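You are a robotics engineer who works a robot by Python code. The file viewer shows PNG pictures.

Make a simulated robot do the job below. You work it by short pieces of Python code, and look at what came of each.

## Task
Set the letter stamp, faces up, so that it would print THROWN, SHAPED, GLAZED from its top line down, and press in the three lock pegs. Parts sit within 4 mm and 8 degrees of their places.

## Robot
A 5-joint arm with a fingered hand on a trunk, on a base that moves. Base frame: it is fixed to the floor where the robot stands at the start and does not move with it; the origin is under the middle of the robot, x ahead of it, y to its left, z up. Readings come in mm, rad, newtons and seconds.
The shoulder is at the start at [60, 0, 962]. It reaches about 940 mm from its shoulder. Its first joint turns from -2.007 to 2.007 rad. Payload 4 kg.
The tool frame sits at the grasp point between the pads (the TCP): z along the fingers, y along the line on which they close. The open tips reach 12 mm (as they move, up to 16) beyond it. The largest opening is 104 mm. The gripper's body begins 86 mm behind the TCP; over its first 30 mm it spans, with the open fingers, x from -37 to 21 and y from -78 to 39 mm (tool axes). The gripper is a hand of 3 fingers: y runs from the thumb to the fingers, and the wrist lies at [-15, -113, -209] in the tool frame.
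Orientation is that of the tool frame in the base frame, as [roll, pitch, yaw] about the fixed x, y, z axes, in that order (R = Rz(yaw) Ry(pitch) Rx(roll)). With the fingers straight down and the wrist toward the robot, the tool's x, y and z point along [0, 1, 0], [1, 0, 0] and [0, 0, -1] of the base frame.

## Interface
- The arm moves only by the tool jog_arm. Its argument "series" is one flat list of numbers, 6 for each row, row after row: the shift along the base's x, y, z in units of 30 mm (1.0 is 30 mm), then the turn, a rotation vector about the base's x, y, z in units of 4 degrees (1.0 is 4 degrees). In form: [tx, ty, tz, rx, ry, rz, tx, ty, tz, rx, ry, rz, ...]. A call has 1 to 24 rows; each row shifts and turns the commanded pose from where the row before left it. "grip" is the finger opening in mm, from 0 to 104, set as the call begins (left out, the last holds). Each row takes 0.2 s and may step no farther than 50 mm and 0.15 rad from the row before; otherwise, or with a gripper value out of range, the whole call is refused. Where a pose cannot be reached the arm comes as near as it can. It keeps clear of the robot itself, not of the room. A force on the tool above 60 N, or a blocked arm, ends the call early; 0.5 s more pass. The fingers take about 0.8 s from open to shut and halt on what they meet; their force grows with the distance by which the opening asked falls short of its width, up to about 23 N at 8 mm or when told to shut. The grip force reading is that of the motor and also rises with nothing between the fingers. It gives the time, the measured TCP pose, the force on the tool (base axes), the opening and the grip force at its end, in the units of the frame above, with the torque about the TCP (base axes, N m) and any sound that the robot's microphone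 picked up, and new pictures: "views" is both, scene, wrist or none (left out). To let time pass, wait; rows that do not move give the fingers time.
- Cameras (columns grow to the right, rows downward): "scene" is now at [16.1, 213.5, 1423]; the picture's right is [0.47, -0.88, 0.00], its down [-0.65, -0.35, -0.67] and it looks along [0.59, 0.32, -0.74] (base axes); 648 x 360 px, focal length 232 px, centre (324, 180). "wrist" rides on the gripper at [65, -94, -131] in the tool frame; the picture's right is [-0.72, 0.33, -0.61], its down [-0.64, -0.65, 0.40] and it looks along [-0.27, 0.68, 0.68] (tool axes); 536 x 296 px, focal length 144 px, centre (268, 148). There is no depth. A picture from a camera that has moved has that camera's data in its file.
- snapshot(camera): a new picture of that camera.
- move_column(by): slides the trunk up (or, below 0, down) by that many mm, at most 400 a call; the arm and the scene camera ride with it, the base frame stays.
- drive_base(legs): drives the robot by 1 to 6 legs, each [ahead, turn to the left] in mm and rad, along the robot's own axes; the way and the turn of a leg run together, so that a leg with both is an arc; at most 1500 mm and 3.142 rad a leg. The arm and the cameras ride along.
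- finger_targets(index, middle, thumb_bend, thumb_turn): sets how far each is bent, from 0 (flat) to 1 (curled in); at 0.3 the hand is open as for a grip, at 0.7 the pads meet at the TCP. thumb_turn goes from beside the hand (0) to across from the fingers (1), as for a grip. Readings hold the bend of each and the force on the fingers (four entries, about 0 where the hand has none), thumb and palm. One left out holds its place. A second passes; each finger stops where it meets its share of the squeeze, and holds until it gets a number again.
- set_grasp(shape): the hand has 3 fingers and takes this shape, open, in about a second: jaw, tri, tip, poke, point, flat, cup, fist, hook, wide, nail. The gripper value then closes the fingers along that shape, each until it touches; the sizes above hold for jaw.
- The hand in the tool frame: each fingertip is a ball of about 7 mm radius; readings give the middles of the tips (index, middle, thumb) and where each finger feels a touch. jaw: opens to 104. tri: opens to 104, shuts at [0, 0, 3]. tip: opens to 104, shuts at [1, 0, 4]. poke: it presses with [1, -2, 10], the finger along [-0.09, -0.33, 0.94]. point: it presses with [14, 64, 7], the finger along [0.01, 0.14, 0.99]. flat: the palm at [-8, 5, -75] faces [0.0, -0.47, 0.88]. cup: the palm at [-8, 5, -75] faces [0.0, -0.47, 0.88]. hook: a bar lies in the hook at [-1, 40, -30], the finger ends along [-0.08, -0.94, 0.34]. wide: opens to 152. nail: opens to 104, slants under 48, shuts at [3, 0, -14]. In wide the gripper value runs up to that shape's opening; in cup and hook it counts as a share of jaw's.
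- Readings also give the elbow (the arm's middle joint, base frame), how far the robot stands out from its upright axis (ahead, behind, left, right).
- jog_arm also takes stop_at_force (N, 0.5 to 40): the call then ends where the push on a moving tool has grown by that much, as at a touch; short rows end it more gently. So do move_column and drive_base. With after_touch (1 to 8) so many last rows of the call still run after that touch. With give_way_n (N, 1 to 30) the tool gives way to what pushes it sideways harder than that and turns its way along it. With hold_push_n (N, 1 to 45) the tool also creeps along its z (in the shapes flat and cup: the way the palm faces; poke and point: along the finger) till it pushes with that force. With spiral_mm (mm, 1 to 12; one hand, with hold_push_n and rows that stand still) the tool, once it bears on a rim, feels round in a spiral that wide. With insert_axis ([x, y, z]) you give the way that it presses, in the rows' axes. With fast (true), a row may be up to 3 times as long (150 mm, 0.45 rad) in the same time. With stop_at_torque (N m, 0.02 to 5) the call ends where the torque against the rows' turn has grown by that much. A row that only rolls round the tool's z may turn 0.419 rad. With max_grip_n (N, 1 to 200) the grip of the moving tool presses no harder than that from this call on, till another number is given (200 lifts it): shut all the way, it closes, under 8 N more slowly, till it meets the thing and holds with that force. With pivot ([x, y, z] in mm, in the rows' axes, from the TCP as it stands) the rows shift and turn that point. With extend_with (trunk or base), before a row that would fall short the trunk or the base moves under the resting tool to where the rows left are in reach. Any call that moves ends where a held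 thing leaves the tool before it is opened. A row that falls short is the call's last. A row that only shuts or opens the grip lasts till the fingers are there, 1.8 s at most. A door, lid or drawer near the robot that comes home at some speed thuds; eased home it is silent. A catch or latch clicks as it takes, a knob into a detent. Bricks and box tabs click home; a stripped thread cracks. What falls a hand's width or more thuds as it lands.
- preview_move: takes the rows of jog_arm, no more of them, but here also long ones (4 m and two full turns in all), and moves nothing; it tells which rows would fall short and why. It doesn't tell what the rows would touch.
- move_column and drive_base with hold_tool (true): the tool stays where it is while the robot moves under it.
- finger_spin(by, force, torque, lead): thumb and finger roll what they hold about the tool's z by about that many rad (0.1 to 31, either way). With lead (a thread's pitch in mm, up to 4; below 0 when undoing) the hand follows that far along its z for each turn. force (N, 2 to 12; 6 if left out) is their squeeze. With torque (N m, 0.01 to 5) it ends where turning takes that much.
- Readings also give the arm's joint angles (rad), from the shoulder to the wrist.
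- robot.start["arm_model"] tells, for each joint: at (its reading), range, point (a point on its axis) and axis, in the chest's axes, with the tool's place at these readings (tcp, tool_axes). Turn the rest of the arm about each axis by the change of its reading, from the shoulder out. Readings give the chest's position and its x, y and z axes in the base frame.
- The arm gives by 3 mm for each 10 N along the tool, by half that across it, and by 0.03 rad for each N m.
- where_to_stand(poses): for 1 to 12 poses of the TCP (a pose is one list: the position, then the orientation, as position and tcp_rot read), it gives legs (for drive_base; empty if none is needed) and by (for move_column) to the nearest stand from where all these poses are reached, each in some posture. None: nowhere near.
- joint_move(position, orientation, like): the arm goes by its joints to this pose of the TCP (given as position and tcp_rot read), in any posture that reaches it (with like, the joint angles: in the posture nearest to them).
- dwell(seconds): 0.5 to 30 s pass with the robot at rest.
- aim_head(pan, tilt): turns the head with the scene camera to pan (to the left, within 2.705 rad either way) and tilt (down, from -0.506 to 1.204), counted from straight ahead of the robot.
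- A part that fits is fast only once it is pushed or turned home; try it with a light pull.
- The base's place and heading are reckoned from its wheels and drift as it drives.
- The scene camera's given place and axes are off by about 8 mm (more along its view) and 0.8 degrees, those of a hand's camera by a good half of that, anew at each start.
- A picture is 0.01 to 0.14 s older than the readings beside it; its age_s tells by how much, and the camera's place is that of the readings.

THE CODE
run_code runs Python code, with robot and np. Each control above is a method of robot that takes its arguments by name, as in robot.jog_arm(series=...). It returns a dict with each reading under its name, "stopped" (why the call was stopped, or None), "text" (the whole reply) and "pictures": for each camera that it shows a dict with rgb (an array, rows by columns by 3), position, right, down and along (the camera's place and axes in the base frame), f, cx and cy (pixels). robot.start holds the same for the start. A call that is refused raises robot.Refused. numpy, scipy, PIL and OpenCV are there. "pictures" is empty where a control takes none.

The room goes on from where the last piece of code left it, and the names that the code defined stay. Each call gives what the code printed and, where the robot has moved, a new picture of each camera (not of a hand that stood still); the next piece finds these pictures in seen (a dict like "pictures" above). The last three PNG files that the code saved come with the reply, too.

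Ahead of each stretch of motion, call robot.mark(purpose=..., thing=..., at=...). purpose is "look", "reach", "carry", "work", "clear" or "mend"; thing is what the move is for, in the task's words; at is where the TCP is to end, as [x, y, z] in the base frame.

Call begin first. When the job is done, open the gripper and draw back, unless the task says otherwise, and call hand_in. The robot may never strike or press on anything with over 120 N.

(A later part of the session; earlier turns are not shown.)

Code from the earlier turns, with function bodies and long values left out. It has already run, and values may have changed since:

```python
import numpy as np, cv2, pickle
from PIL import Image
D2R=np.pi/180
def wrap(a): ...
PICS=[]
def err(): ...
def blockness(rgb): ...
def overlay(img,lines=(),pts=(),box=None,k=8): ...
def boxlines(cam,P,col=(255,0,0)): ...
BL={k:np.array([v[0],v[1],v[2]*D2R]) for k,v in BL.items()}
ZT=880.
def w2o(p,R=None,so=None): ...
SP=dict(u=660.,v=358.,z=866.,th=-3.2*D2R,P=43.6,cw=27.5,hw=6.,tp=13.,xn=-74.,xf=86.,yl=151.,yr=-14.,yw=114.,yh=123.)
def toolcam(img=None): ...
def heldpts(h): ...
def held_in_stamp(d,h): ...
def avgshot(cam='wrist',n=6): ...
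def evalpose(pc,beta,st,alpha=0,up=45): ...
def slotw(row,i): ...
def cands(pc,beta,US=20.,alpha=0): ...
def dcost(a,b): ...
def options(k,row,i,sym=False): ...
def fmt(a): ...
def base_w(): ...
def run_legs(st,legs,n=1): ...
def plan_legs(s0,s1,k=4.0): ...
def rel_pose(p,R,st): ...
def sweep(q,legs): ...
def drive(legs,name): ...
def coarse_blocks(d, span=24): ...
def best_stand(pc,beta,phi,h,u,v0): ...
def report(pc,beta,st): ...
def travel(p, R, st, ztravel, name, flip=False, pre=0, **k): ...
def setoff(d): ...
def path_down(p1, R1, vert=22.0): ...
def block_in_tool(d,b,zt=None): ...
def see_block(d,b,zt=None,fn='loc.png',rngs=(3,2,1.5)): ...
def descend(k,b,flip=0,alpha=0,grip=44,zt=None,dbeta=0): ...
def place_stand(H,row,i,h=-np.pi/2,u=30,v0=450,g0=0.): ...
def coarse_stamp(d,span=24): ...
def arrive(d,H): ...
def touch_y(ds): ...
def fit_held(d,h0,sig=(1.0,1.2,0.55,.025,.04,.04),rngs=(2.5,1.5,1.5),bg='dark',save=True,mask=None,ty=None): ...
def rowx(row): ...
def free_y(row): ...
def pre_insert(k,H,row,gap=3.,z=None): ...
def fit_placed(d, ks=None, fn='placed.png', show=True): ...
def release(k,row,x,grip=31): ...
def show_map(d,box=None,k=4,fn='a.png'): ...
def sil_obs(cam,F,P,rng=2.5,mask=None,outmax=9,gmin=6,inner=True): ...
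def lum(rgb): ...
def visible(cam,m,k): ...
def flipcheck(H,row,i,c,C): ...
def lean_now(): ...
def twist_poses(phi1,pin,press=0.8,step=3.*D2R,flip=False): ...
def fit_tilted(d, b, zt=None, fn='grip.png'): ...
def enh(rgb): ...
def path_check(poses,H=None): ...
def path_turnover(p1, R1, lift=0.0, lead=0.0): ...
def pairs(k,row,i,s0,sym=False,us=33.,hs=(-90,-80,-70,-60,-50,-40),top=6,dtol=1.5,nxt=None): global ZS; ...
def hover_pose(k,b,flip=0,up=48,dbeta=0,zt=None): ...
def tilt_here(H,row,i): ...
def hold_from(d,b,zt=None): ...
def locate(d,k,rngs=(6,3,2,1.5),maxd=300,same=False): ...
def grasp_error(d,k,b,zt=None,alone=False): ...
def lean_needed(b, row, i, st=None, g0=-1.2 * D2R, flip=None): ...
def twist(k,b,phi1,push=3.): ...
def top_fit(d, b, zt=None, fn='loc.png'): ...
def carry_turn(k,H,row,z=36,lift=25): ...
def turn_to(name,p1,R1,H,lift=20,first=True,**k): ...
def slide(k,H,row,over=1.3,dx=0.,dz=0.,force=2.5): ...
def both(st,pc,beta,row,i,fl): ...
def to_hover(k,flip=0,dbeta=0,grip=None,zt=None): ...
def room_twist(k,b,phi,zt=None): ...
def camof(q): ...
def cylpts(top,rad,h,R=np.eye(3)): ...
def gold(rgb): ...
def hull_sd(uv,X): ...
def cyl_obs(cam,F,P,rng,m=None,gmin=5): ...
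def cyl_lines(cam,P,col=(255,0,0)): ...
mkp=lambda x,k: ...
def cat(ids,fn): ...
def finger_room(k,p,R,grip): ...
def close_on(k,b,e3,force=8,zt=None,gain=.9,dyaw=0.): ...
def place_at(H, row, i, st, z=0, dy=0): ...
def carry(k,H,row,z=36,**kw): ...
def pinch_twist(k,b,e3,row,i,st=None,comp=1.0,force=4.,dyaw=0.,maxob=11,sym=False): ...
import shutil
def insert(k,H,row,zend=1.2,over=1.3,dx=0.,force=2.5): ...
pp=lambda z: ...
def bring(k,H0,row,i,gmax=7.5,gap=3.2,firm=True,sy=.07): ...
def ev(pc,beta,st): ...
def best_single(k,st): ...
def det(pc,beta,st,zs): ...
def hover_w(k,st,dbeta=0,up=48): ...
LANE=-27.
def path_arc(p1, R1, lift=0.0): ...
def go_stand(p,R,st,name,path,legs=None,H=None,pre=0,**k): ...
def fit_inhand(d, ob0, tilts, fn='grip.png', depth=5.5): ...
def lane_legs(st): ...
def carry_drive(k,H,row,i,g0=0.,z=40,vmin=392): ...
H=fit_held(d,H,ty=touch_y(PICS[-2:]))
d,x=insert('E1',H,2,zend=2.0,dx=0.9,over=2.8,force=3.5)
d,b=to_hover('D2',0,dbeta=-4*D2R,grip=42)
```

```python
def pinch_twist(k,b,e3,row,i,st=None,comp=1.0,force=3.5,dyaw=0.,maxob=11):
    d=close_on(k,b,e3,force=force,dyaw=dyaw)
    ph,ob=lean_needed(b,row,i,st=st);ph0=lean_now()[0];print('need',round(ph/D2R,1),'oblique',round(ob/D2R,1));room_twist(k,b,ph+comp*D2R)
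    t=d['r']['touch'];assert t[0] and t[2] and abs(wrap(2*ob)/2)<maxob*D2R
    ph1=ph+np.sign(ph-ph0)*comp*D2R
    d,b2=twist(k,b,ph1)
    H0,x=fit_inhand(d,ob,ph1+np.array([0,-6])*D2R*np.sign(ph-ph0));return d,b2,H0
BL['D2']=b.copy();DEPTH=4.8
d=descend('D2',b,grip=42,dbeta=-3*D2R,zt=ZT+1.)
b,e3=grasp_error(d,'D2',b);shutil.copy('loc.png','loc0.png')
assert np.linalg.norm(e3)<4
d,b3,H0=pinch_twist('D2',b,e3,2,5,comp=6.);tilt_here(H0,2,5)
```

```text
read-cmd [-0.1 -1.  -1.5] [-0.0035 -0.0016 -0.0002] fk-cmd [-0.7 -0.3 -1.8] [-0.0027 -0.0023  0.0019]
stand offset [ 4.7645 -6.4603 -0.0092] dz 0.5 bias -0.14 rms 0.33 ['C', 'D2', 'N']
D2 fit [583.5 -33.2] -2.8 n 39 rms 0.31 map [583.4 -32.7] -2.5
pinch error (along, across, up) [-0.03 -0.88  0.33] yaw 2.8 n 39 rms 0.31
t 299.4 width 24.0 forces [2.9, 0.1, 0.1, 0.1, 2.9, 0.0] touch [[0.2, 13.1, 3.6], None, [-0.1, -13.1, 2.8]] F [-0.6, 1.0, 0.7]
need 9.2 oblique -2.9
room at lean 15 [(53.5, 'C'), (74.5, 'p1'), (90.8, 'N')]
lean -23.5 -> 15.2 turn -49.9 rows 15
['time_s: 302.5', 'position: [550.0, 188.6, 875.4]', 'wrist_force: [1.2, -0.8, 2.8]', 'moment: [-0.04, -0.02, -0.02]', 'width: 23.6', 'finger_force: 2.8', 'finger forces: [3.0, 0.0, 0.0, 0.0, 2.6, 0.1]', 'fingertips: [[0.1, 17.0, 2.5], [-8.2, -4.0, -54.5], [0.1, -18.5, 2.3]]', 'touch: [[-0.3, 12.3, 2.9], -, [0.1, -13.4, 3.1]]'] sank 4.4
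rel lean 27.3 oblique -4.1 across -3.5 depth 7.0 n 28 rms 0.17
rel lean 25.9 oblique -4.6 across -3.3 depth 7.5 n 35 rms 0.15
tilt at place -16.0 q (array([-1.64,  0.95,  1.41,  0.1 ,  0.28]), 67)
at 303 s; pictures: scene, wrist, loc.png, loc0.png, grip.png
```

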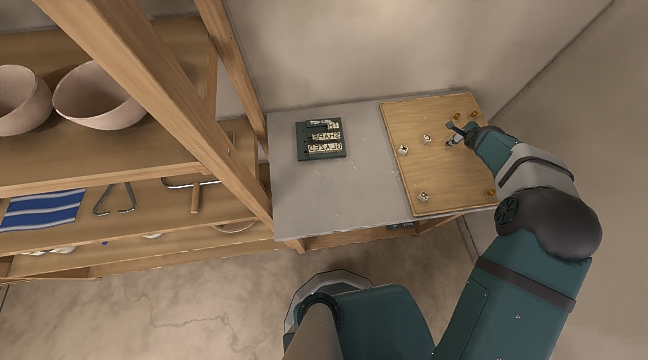

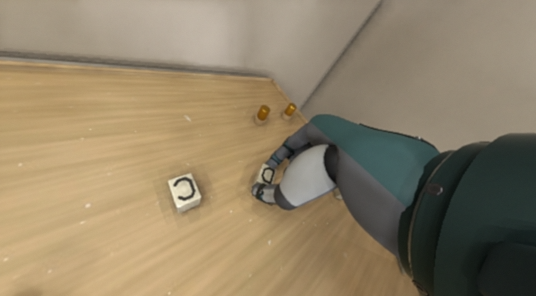

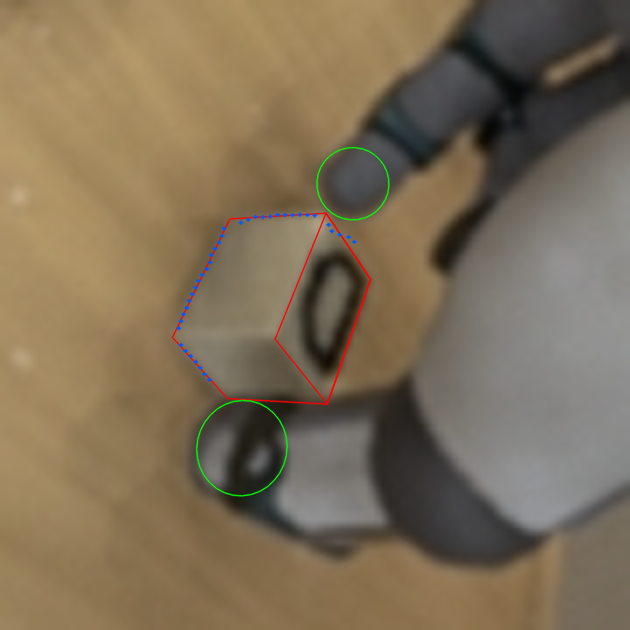

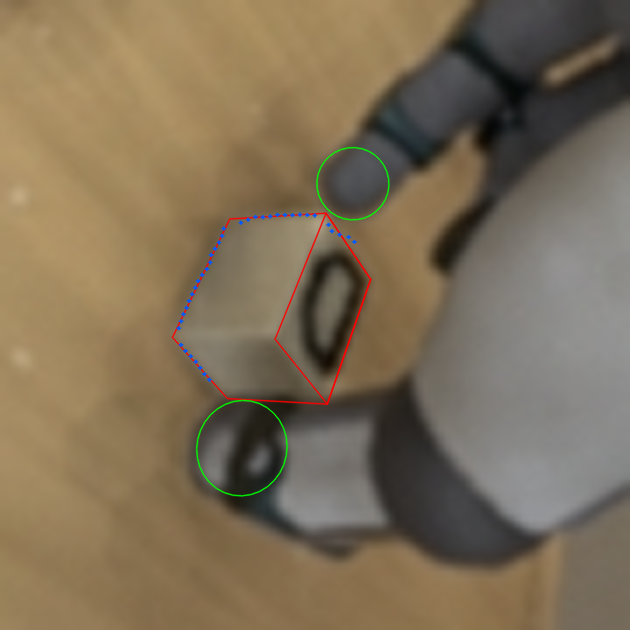

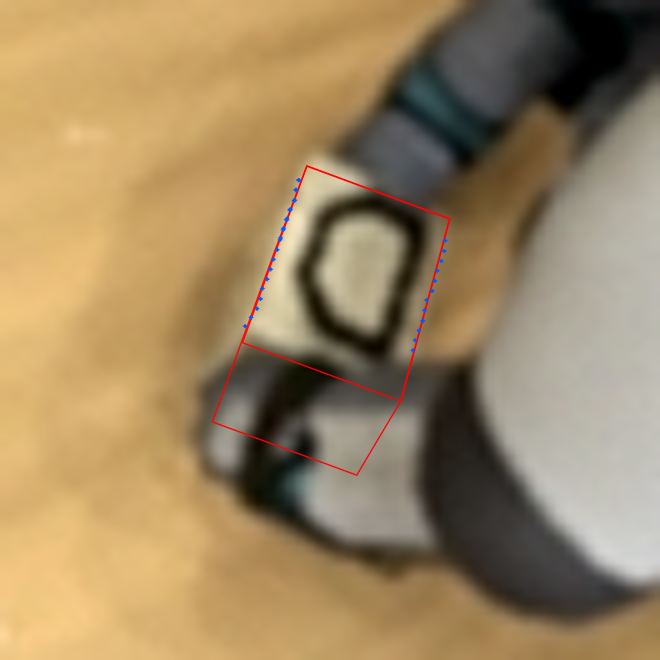

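```python
im=avgshot('wrist',10);d['pics']['wrist']=dict(d['pics']['wrist'],rgb=np.clip(im+.5,0,255).astype(np.uint8));d.pop('F',None)
b4=top_fit(d,b3);Hf=hold_from(d,b4);tilt_here(Hf,2,5)
bl=blockness(im);v=np.clip((bl+15)*6,0,255).astype(np.uint8);ct=toolcam()
Image.fromarray(np.concatenate([overlay(np.stack([v]*3,-1),[],[],(232,148,298,214),8),overlay(np.stack([v]*3,-1),boxlines(ct,heldpts(Hf)),[],(232,148,298,214),8)],1)).save('bl.png')
```

```text
block [582.6 -32. ] -53.1 expected [583.5 -33.2] -52.6 n 29 rms 0.36
top in tool [ 1.3  -0.55 -6.31] y before grip -1.21 axis [0.04  0.999 0.013]
tilt at place -7.3 q (array([-1.64,  0.96,  1.4 ,  0.12,  0.22]), 69)
at 303 s; pictures: loc.png, grip.png, bl.png
```

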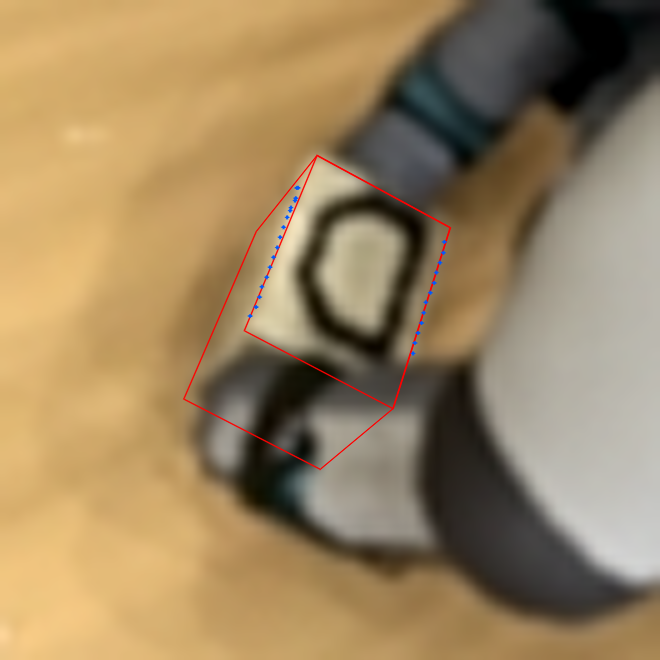

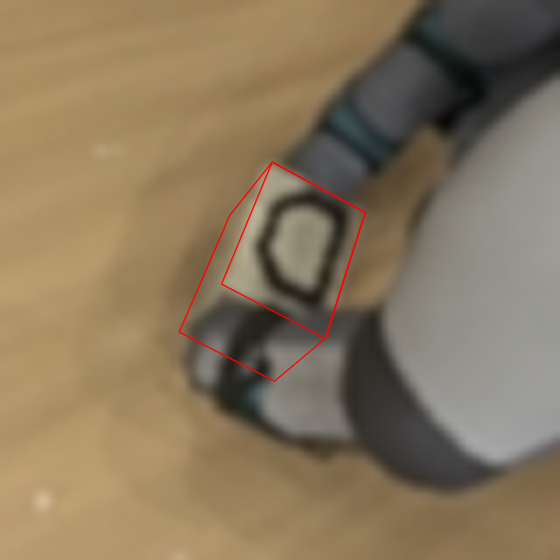

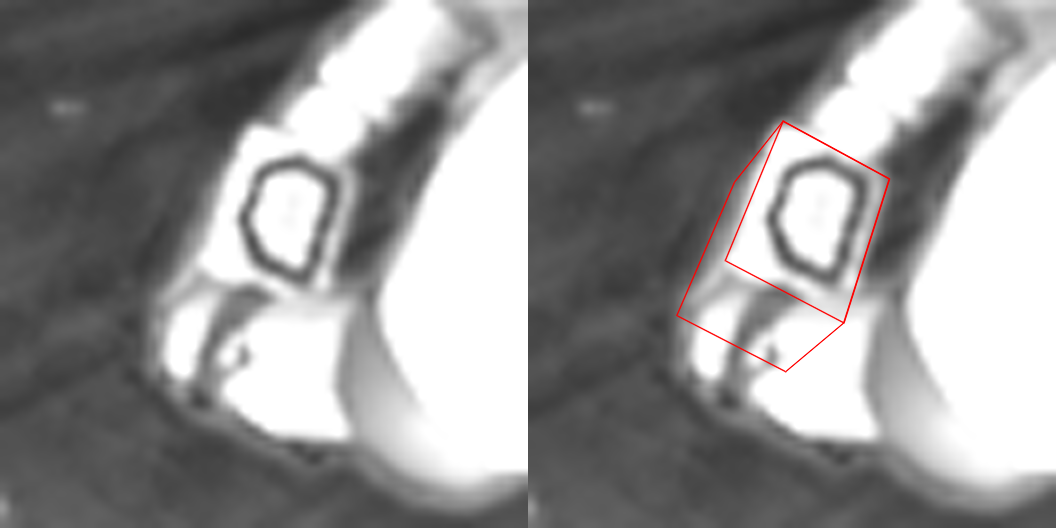

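```python
H0=Hf;d,H=bring('D2',H0,2,5,gmax=9.5,gap=4.)
```

```text
coarse [10.3  1.5  0. ]
offset [ 3.3911 -6.9519 -0.0057] was [ 3.2645 -6.4603 -0.0092] dz -0.2 rms 0.48 edges 5 holes 2
touch [[0.2, 13.6, 4.5], None, [0.3, -11.7, 3.3]] width 21.2
held at [ -0.7 109.5  34.8] [-7.  -0.2  0.3]
held shift [-0.    0.58  0.22] turn deg [0.5 2.5 0.1] bias 0.26 n 30 rms 0.16 bottom [-3.54 -0.16 14.57] touch y [0.2  0.38]
tilt at place -4.6 q (array([-1.64,  0.96,  1.4 ,  0.11,  0.23]), 71)
read-cmd [-0.2 -0.8  0.6] [-0.0045  0.0026  0.0037] fk-cmd [-0.3 -0.6  1.2] [-0.0041  0.0016  0.0033]
offset [ 2.2496 -6.018  -0.007 ] was [ 3.3911 -6.9519 -0.0057] dz -0.35 rms 0.54 edges 4 holes 2
held at [ -1.1 108.6  12.3] [-4.6  0.2  0.1] aim 0.0 108.4 F [-0.1  -0.28 -0.5 ] [[-0.2, 14.4, 4.0], None, [0.0, -12.4, 3.5]]
held shift [-0.14  0.79  0.13] turn deg [ 0.6  0.4 -0.1] bias 0.28 n 26 rms 0.24 bottom [-3.57  0.47 14.72] touch y [0.98 0.38]
held at [ -0.4 108.6  12.2] [-4.2  0.8  0.3]
at 307 s; pictures: scene, wrist, stamp.png, held.png
```

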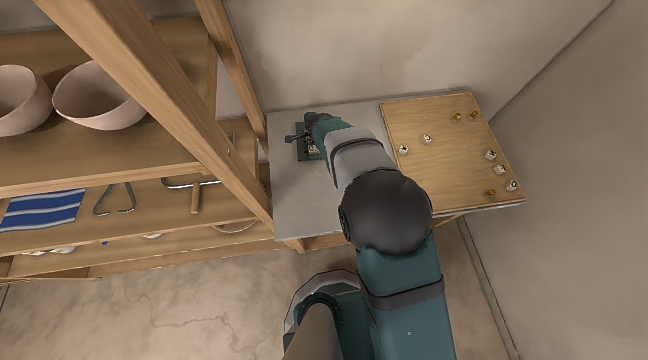

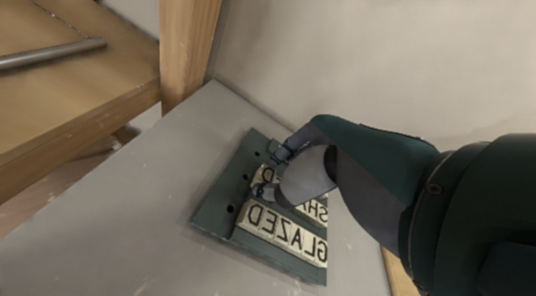

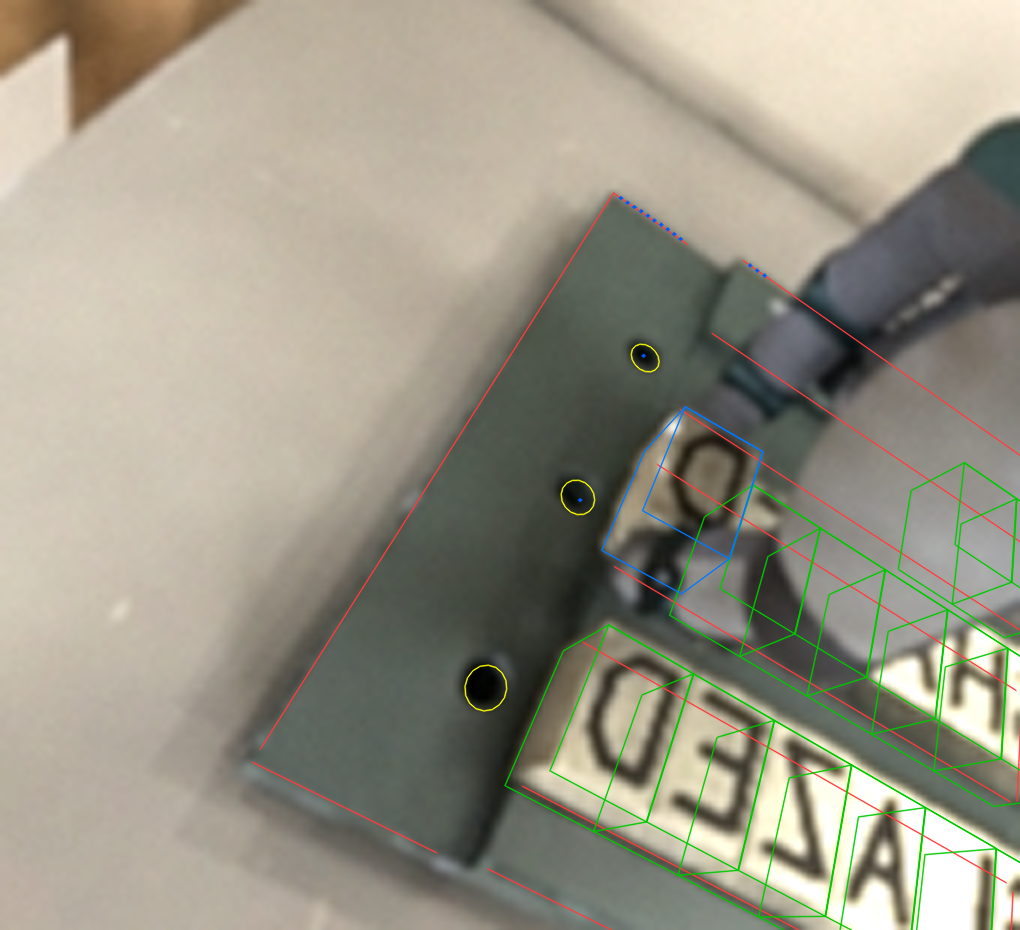

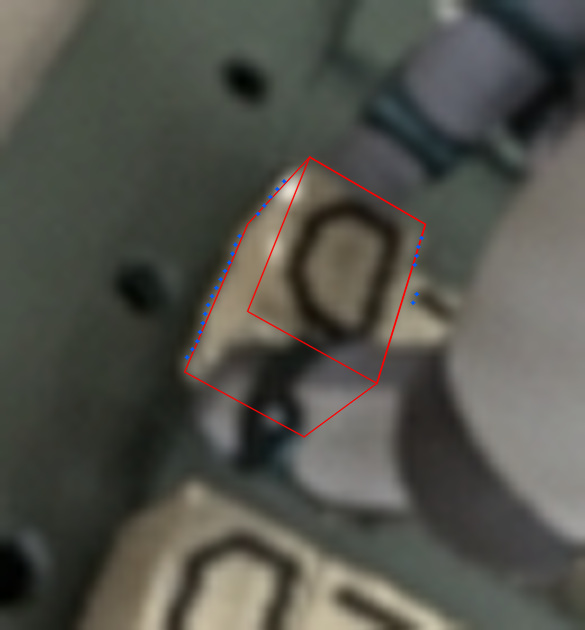

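```python
d,x=insert('D2',H,2,zend=4.2,dx=0.5,over=2.6,force=3.5)
```

```text
offset [ 3.8755 -6.7329 -0.0055] was [ 2.2496 -6.018  -0.007 ] dz -0.17 rms 0.27 edges 5 holes 2
rows 7 held at [  1.5 102.2   3.5] [-4.1 -0.1 -0.1] aim 0.5 104.4 F [-0.19  1.01  0.8 ] [6.7, 0.1, 0.1, 0.0, 7.0, 0.0] [[0.3, 14.1, 3.8], None, [-0.4, -11.6, 2.7]]
at 309 s; pictures: scene, wrist, stamp.png
```

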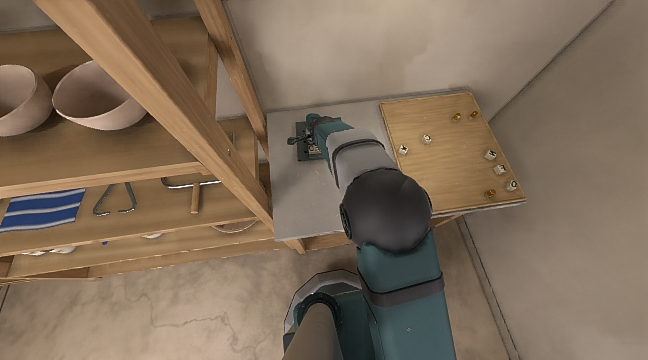

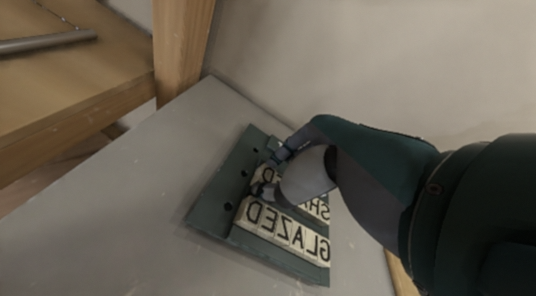

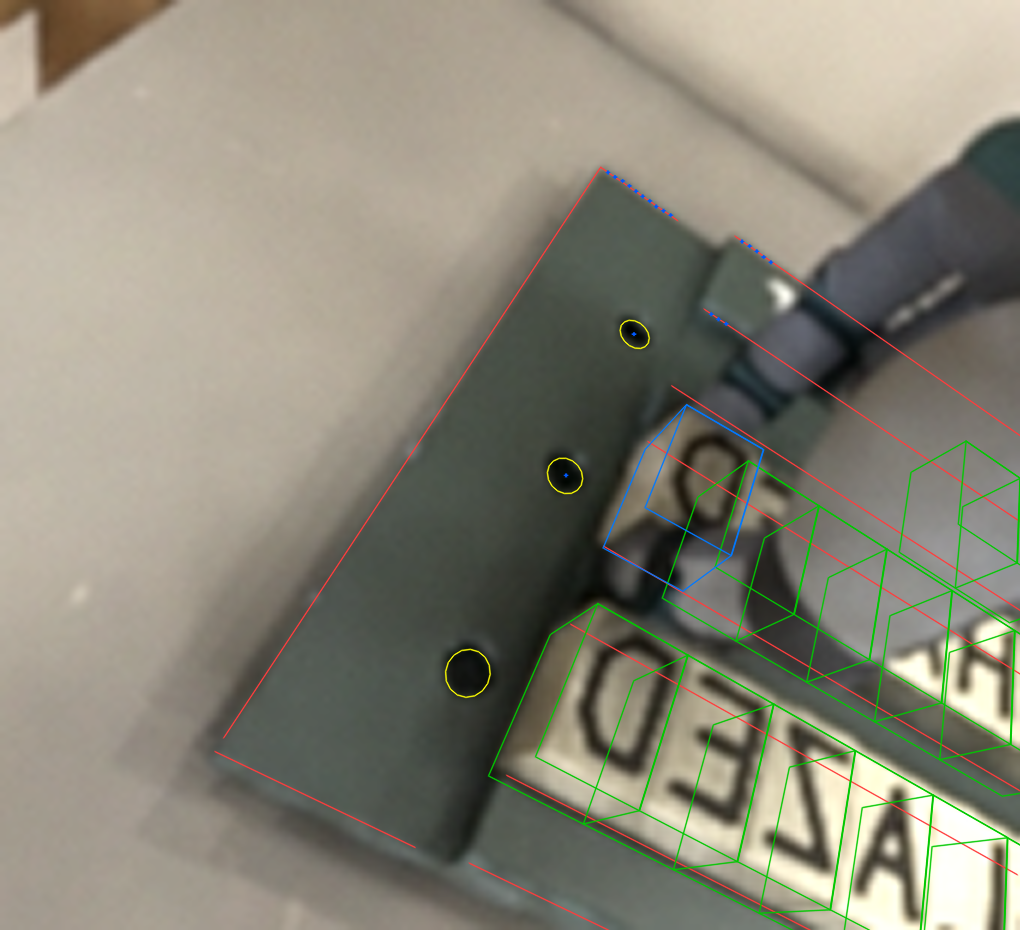

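```python
d=release('D2',2,x,grip=29.5)
s0=base_w();u=run_legs(s0,lane_legs(np.array([0,130,-np.pi/2])))[-1][0]
stR=np.array([u,136,-np.pi/2]);pR,RR,qR=hover_w('R',stR,-3*D2R);print(stR,s0)
```

```text
{'stopped': None, 'time_s': 310.9, 'width': 31.7, 'wrist_force': [0.5, -0.3, -0.3]}
offset [ 3.0012 -5.9848 -0.0045] was [ 3.8755 -6.7329 -0.0055] dz -0.2 rms 0.62 edges 6 holes 2
D2 at [  0.6 103.7] 1.9 n 41 was [  0.  104.4]
lean -24.7 room [(129.9, 'W'), (181.9, 'p3'), (183.8, 'C')]
q [-1.72  0.35  2.48 -0.44 -0.65]
[-29.66667117 136.          -1.57079633] [-32.24676117 440.75095161  -1.55419043]
at 311 s; pictures: scene, wrist, placed.png
```

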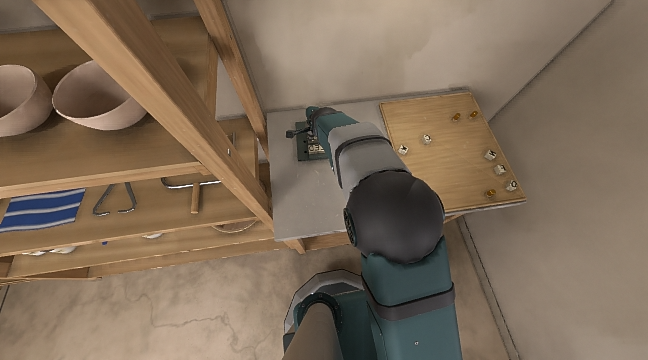

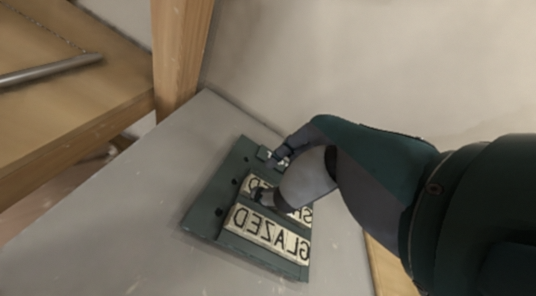

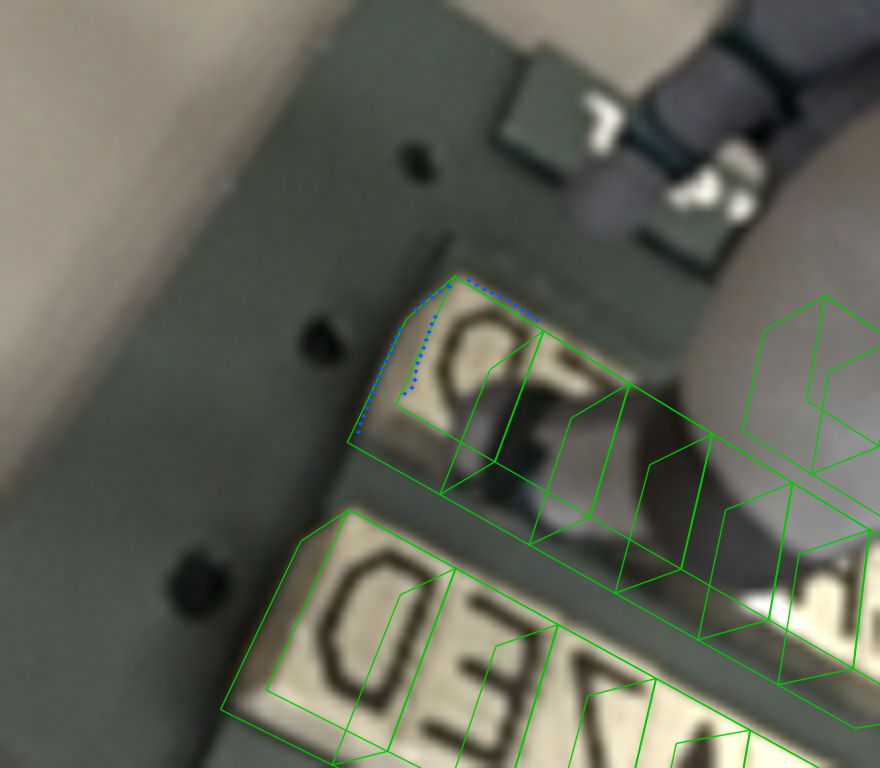

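```python
robot.mark(purpose='reach',thing='letter R',at=w2o(np.r_[BL['R'][:2],ZT-1]).round().tolist())
d=go_stand(pR,RR,stR,'R_hover',lambda p,R:path_arc(p,R,6),legs=lane_legs(stR),grip=42)
coarse_blocks(d);b=locate(d,'R');show_map(d,fn='map.png');print(base_w()/[1,1,D2R])
```

```text
legs [[304.751, -0.017]] sweep [136. -32. -30. 136.] rows 11 clear 73.0 lowest 909.0 919.0
base [-29.2 139.1 -90.2] t 315.7
coarse [19.8 -2.  10. ]
stand offset [  5.0978 -11.3083  -0.0041] dz 0.1 bias -0.04 rms 0.33 ['R']
R fit [398.3 130.2] 38.9 n 59 rms 0.29 map [398.1 130.3] 40.7
[-27.10773247 133.527438   -90.21709151]
at 316 s; pictures: scene, wrist, loc.png, map.png
```

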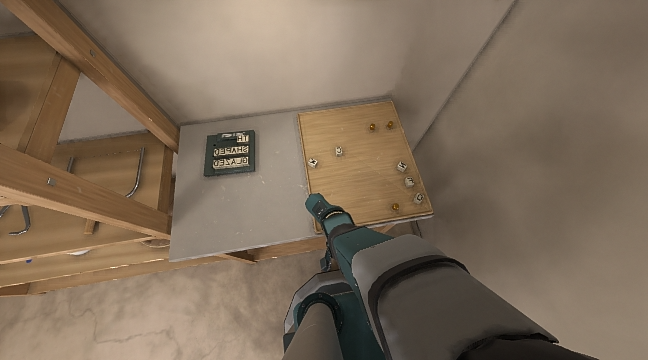

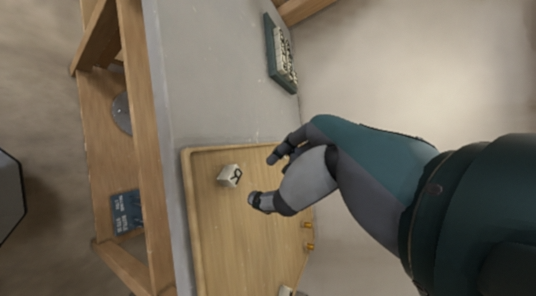

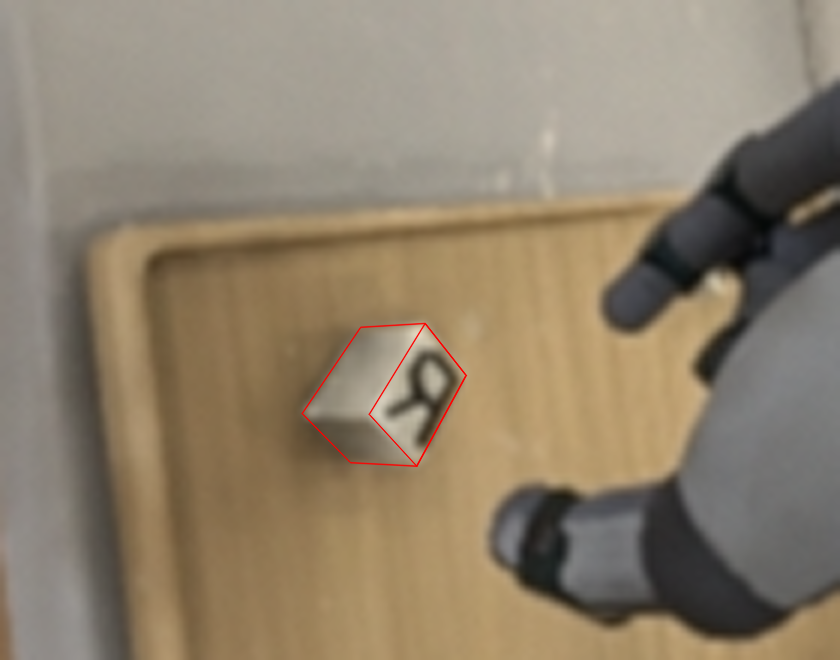

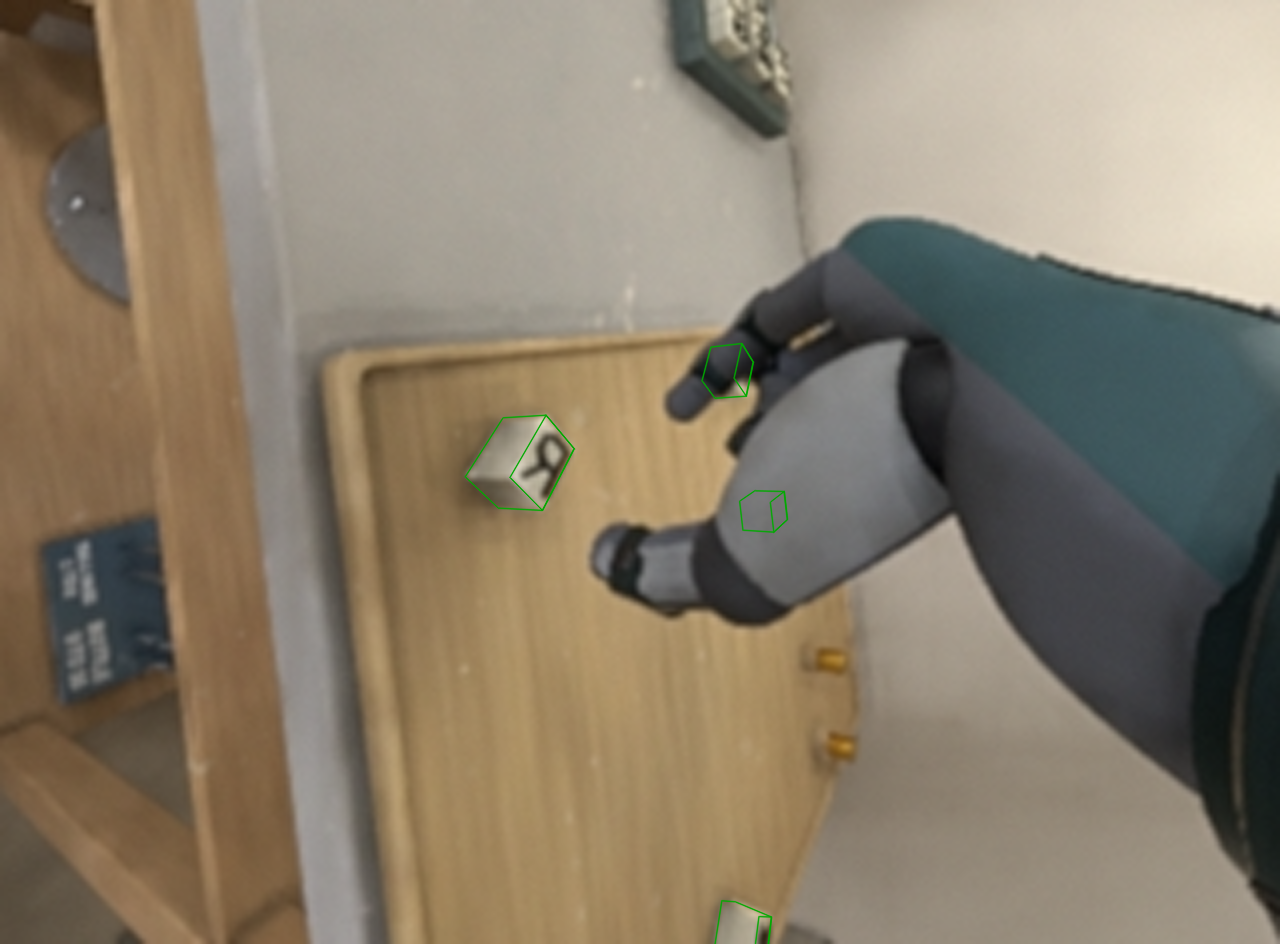

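```python
BL['R']=b.copy();DEPTH=4.6
d=descend('R',b,grip=42,dbeta=-2*D2R,zt=ZT+1.)
b,e3=grasp_error(d,'R',b);shutil.copy('loc.png','loc0.png')
assert np.linalg.norm(e3)<4
stP=np.array([LANE,395,-np.pi/2])
d,b3,H0=pinch_twist('R',b,e3,1,2,st=stP,comp=3.5,force=3.9)
shutil.copy('grip.png','grip0.png');b4=top_fit(d,b3)
place_at(H0,1,2,stP)
```

```text
read-cmd [ 0.  -0.3  0.4] [ 0.0002 -0.0025 -0.0004] fk-cmd [ 0.6  0.2 -0.6] [ 0.0009 -0.0015  0.0005]
stand offset [  5.8708 -11.6633  -0.0036] dz 0.24 bias -0.03 rms 0.3 ['R']
R fit [398.3 130.1] 39.1 n 34 rms 0.3 map [398.3 130.2] 38.9
pinch error (along, across, up) [-0.26  1.35 -1.54] yaw 2.1 n 34 rms 0.3
t 318.5 width 24.4 forces [3.0, 0.0, 0.1, 0.1, 2.9, 0.1] touch [[-0.2, 11.7, 4.0], None, [0.8, -14.6, 2.2]] F [-0.5, 0.2, -0.6]
need 7.8 oblique -2.1
room at lean 11 [(128.1, 'W'), (163.5, 'C'), (184.2, 'p3')]
lean -23.6 -> 11.3 turn -47.5 rows 13
['time_s: 321.3', 'position: [315.0, 274.2, 877.6]', 'wrist_force: [-0.3, 0.1, 2.2]', 'moment: [-0.02, -0.04, 0.01]', 'width: 24.4', 'finger_force: 4.1', 'finger forces: [2.9, 0.0, 0.1, 0.1, 2.5, 0.0]', 'fingertips: [[0.2, 16.3, 4.6], [-8.8, -3.3, -53.6], [0.5, -19.2, 2.0]]', 'touch: [[0.2, 12.4, 3.7], -, [-0.5, -14.7, 2.1]]'] sank 2.6
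rel lean 12.8 oblique -5.1 across -0.9 depth 8.5 n 38 rms 0.24
rel lean 12.8 oblique -5.1 across -0.9 depth 8.5 n 38 rms 0.24
block [398.1 129.1] -6.8 expected [398.3 130.1] -8.4 n 36 rms 0.24
stand [-27. 395. -90.] tilt -3.8 q [-1.63  1.05  1.2   0.21  0.26] clear 61
at 321 s; pictures: scene, wrist, grip.png, grip0.png, loc.png
```

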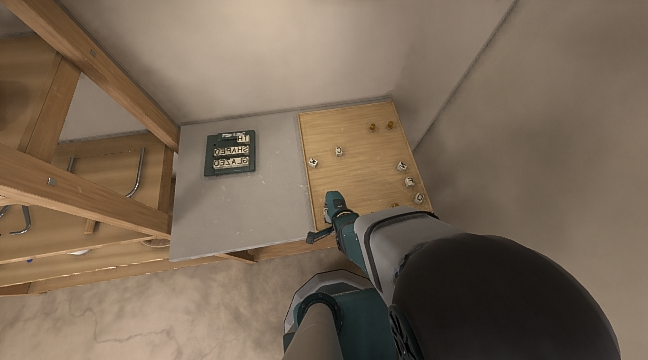

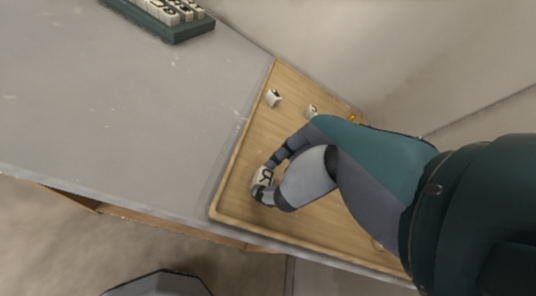

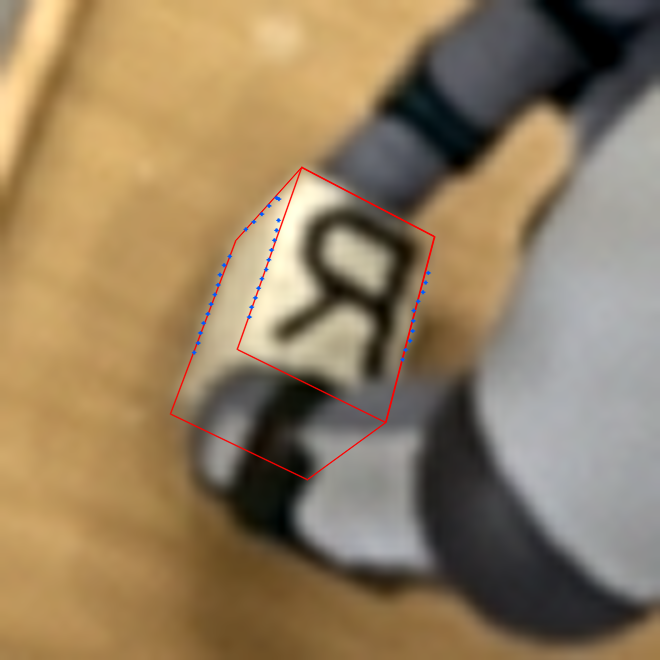

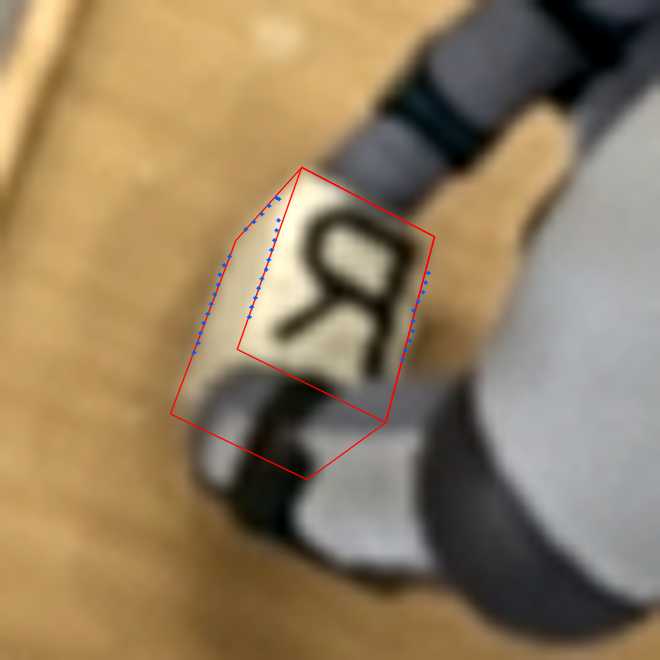

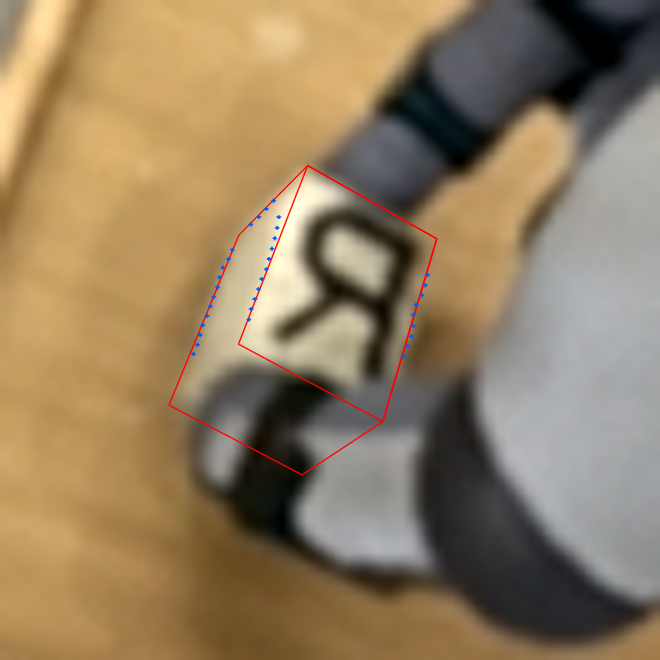

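```python
d=carry_drive('R',H0,1,2,g0=-3*D2R,vmin=380)
H=fit_held(d,H0,ty=touch_y(PICS[-2:]),sig=(1.0,1.2,.55,.025,.05,.04));g=tilt_here(H,1,2)
assert abs(g)<7.5*D2R
d=pre_insert('R',H,1,gap=3.5,z=SP['hw']+4.5)
H=fit_held(d,H,ty=touch_y(PICS[-2:]));d['held']=H;print('held at',*[x.round(1) for x in held_in_stamp(d,H)])
```

```text
stand [-26.1 382.2 -90. ] q [-1.65  1.05  1.2   0.21  0.28] clear 61
stand [-26.1 382.2 -90. ] tilt -2.7 q [-1.65  0.98  1.21  0.27  0.28] clear 61
legs [[-249.799, 0.002]] sweep [ 61. -26. -26. 157.] rows 12 clear 62.0 lowest 861.0 908.0
base [-27.1 379.3 -90.1] t 326.2
coarse [ 8.8  1.5 -4.5]
offset [ 0.2515 -6.4411 -0.0128] was [ 4.3708 -7.1633 -0.0036] dz -0.65 rms 0.5 edges 8 holes 2
touch [[0.3, 11.6, 4.5], None, [1.5, -14.1, 2.8]] width 22.4
held at [39.3 53.6 40.8] [-2.5 -0.1 -0.8]
[-30.96000627 390.34376349 -90.64231348]
held shift [0.28 1.36 0.18] turn deg [0.2 4.4 0.8] bias 0.33 n 23 rms 0.28 bottom [-1.87 -1.73 16.11] touch y [-1.2   0.38]
tilt at place 0.3 q (array([-1.65,  1.06,  1.17,  0.23,  0.25]), 63)
read-cmd [ 0.2 -0.5 -0.6] [ 0.0022  0.0021 -0.0025] fk-cmd [-1.   0.1  0.7] [ 0.0022  0.0013 -0.0021]
offset [ 0.1357 -6.0165 -0.014 ] was [ 0.2515 -6.4411 -0.0128] dz -0.15 rms 0.54 edges 8 holes 2
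held at [43.6 51.1 12. ] [ 0.7 -0.  -0.2] aim 43.8 50.9 F [ 0.23  0.34 -0.3 ] [[0.2, 11.9, 4.3], None, [1.3, -14.1, 3.0]]
held shift [-0.82  0.18 -0.14] turn deg [0.1 2.3 2.4] bias 0.43 n 24 rms 0.17 bottom [-2.   -1.67 16.06] touch y [-1.17  0.38]
held at [43.6 51.  12. ] [ 3.   0.3 -2.6]
at 328 s; pictures: scene, wrist, stamp.png, held.png
```

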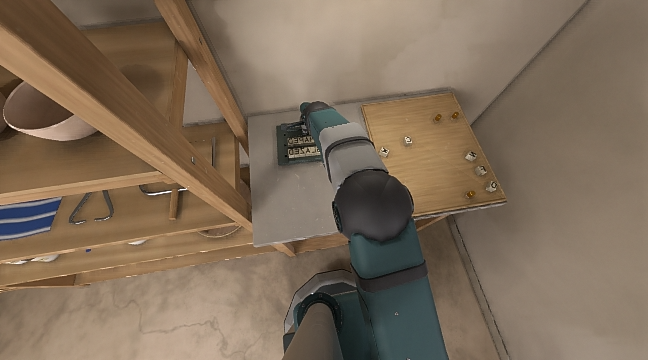

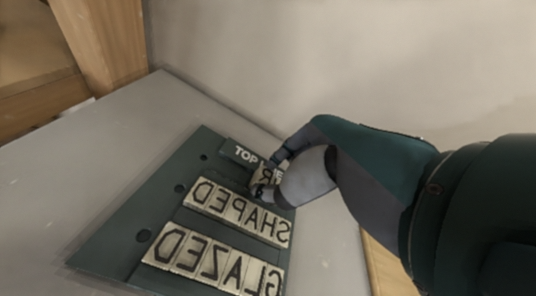

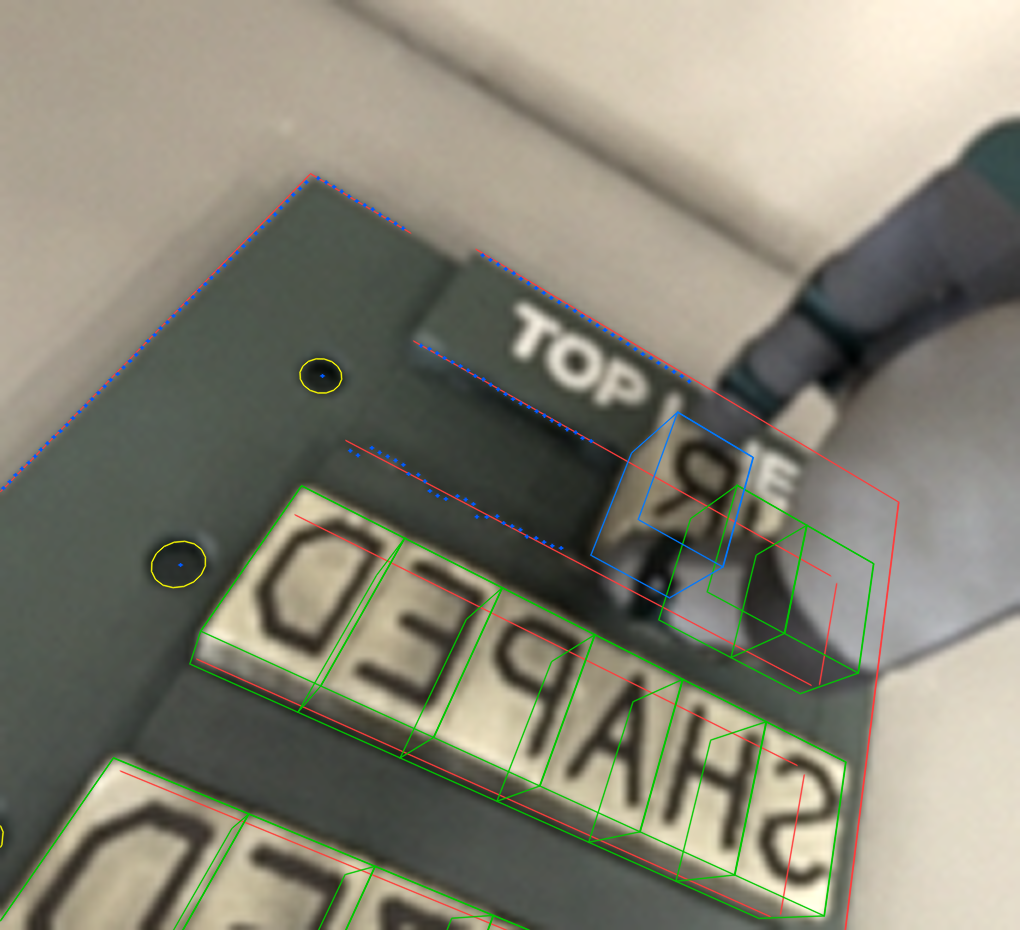

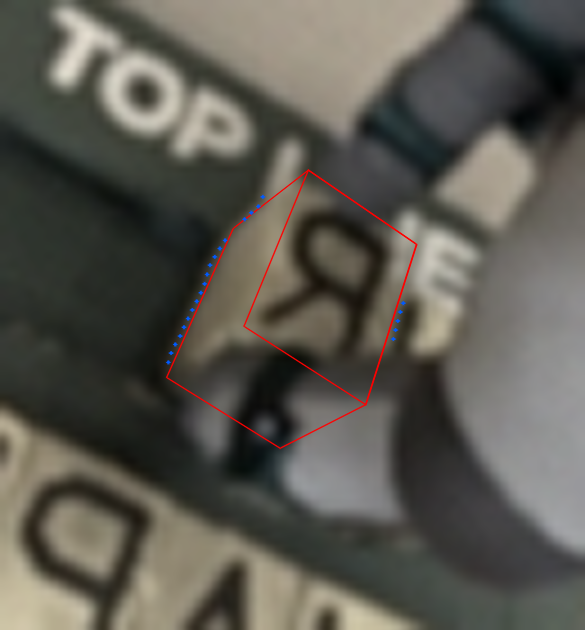

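```python
d,x=insert('R',H,1,zend=3.0,dx=0.3,over=2.2,force=3.5)
```

```text
offset [-0.9384 -6.1143 -0.0168] was [ 0.1357 -6.0165 -0.014 ] dz 0.19 rms 0.54 edges 8 holes 2
rows 7 held at [44.1 46.6  2.9] [ 0.8 -0.2 -0.1] aim 44.1 47.8 F [-0.59  2.54  0.2 ] [6.8, 0.1, 0.0, 0.0, 6.5, 0.0] [[0.9, 11.3, 4.9], None, [0.7, -14.4, 2.4]]
at 329 s; pictures: scene, wrist, stamp.png
```

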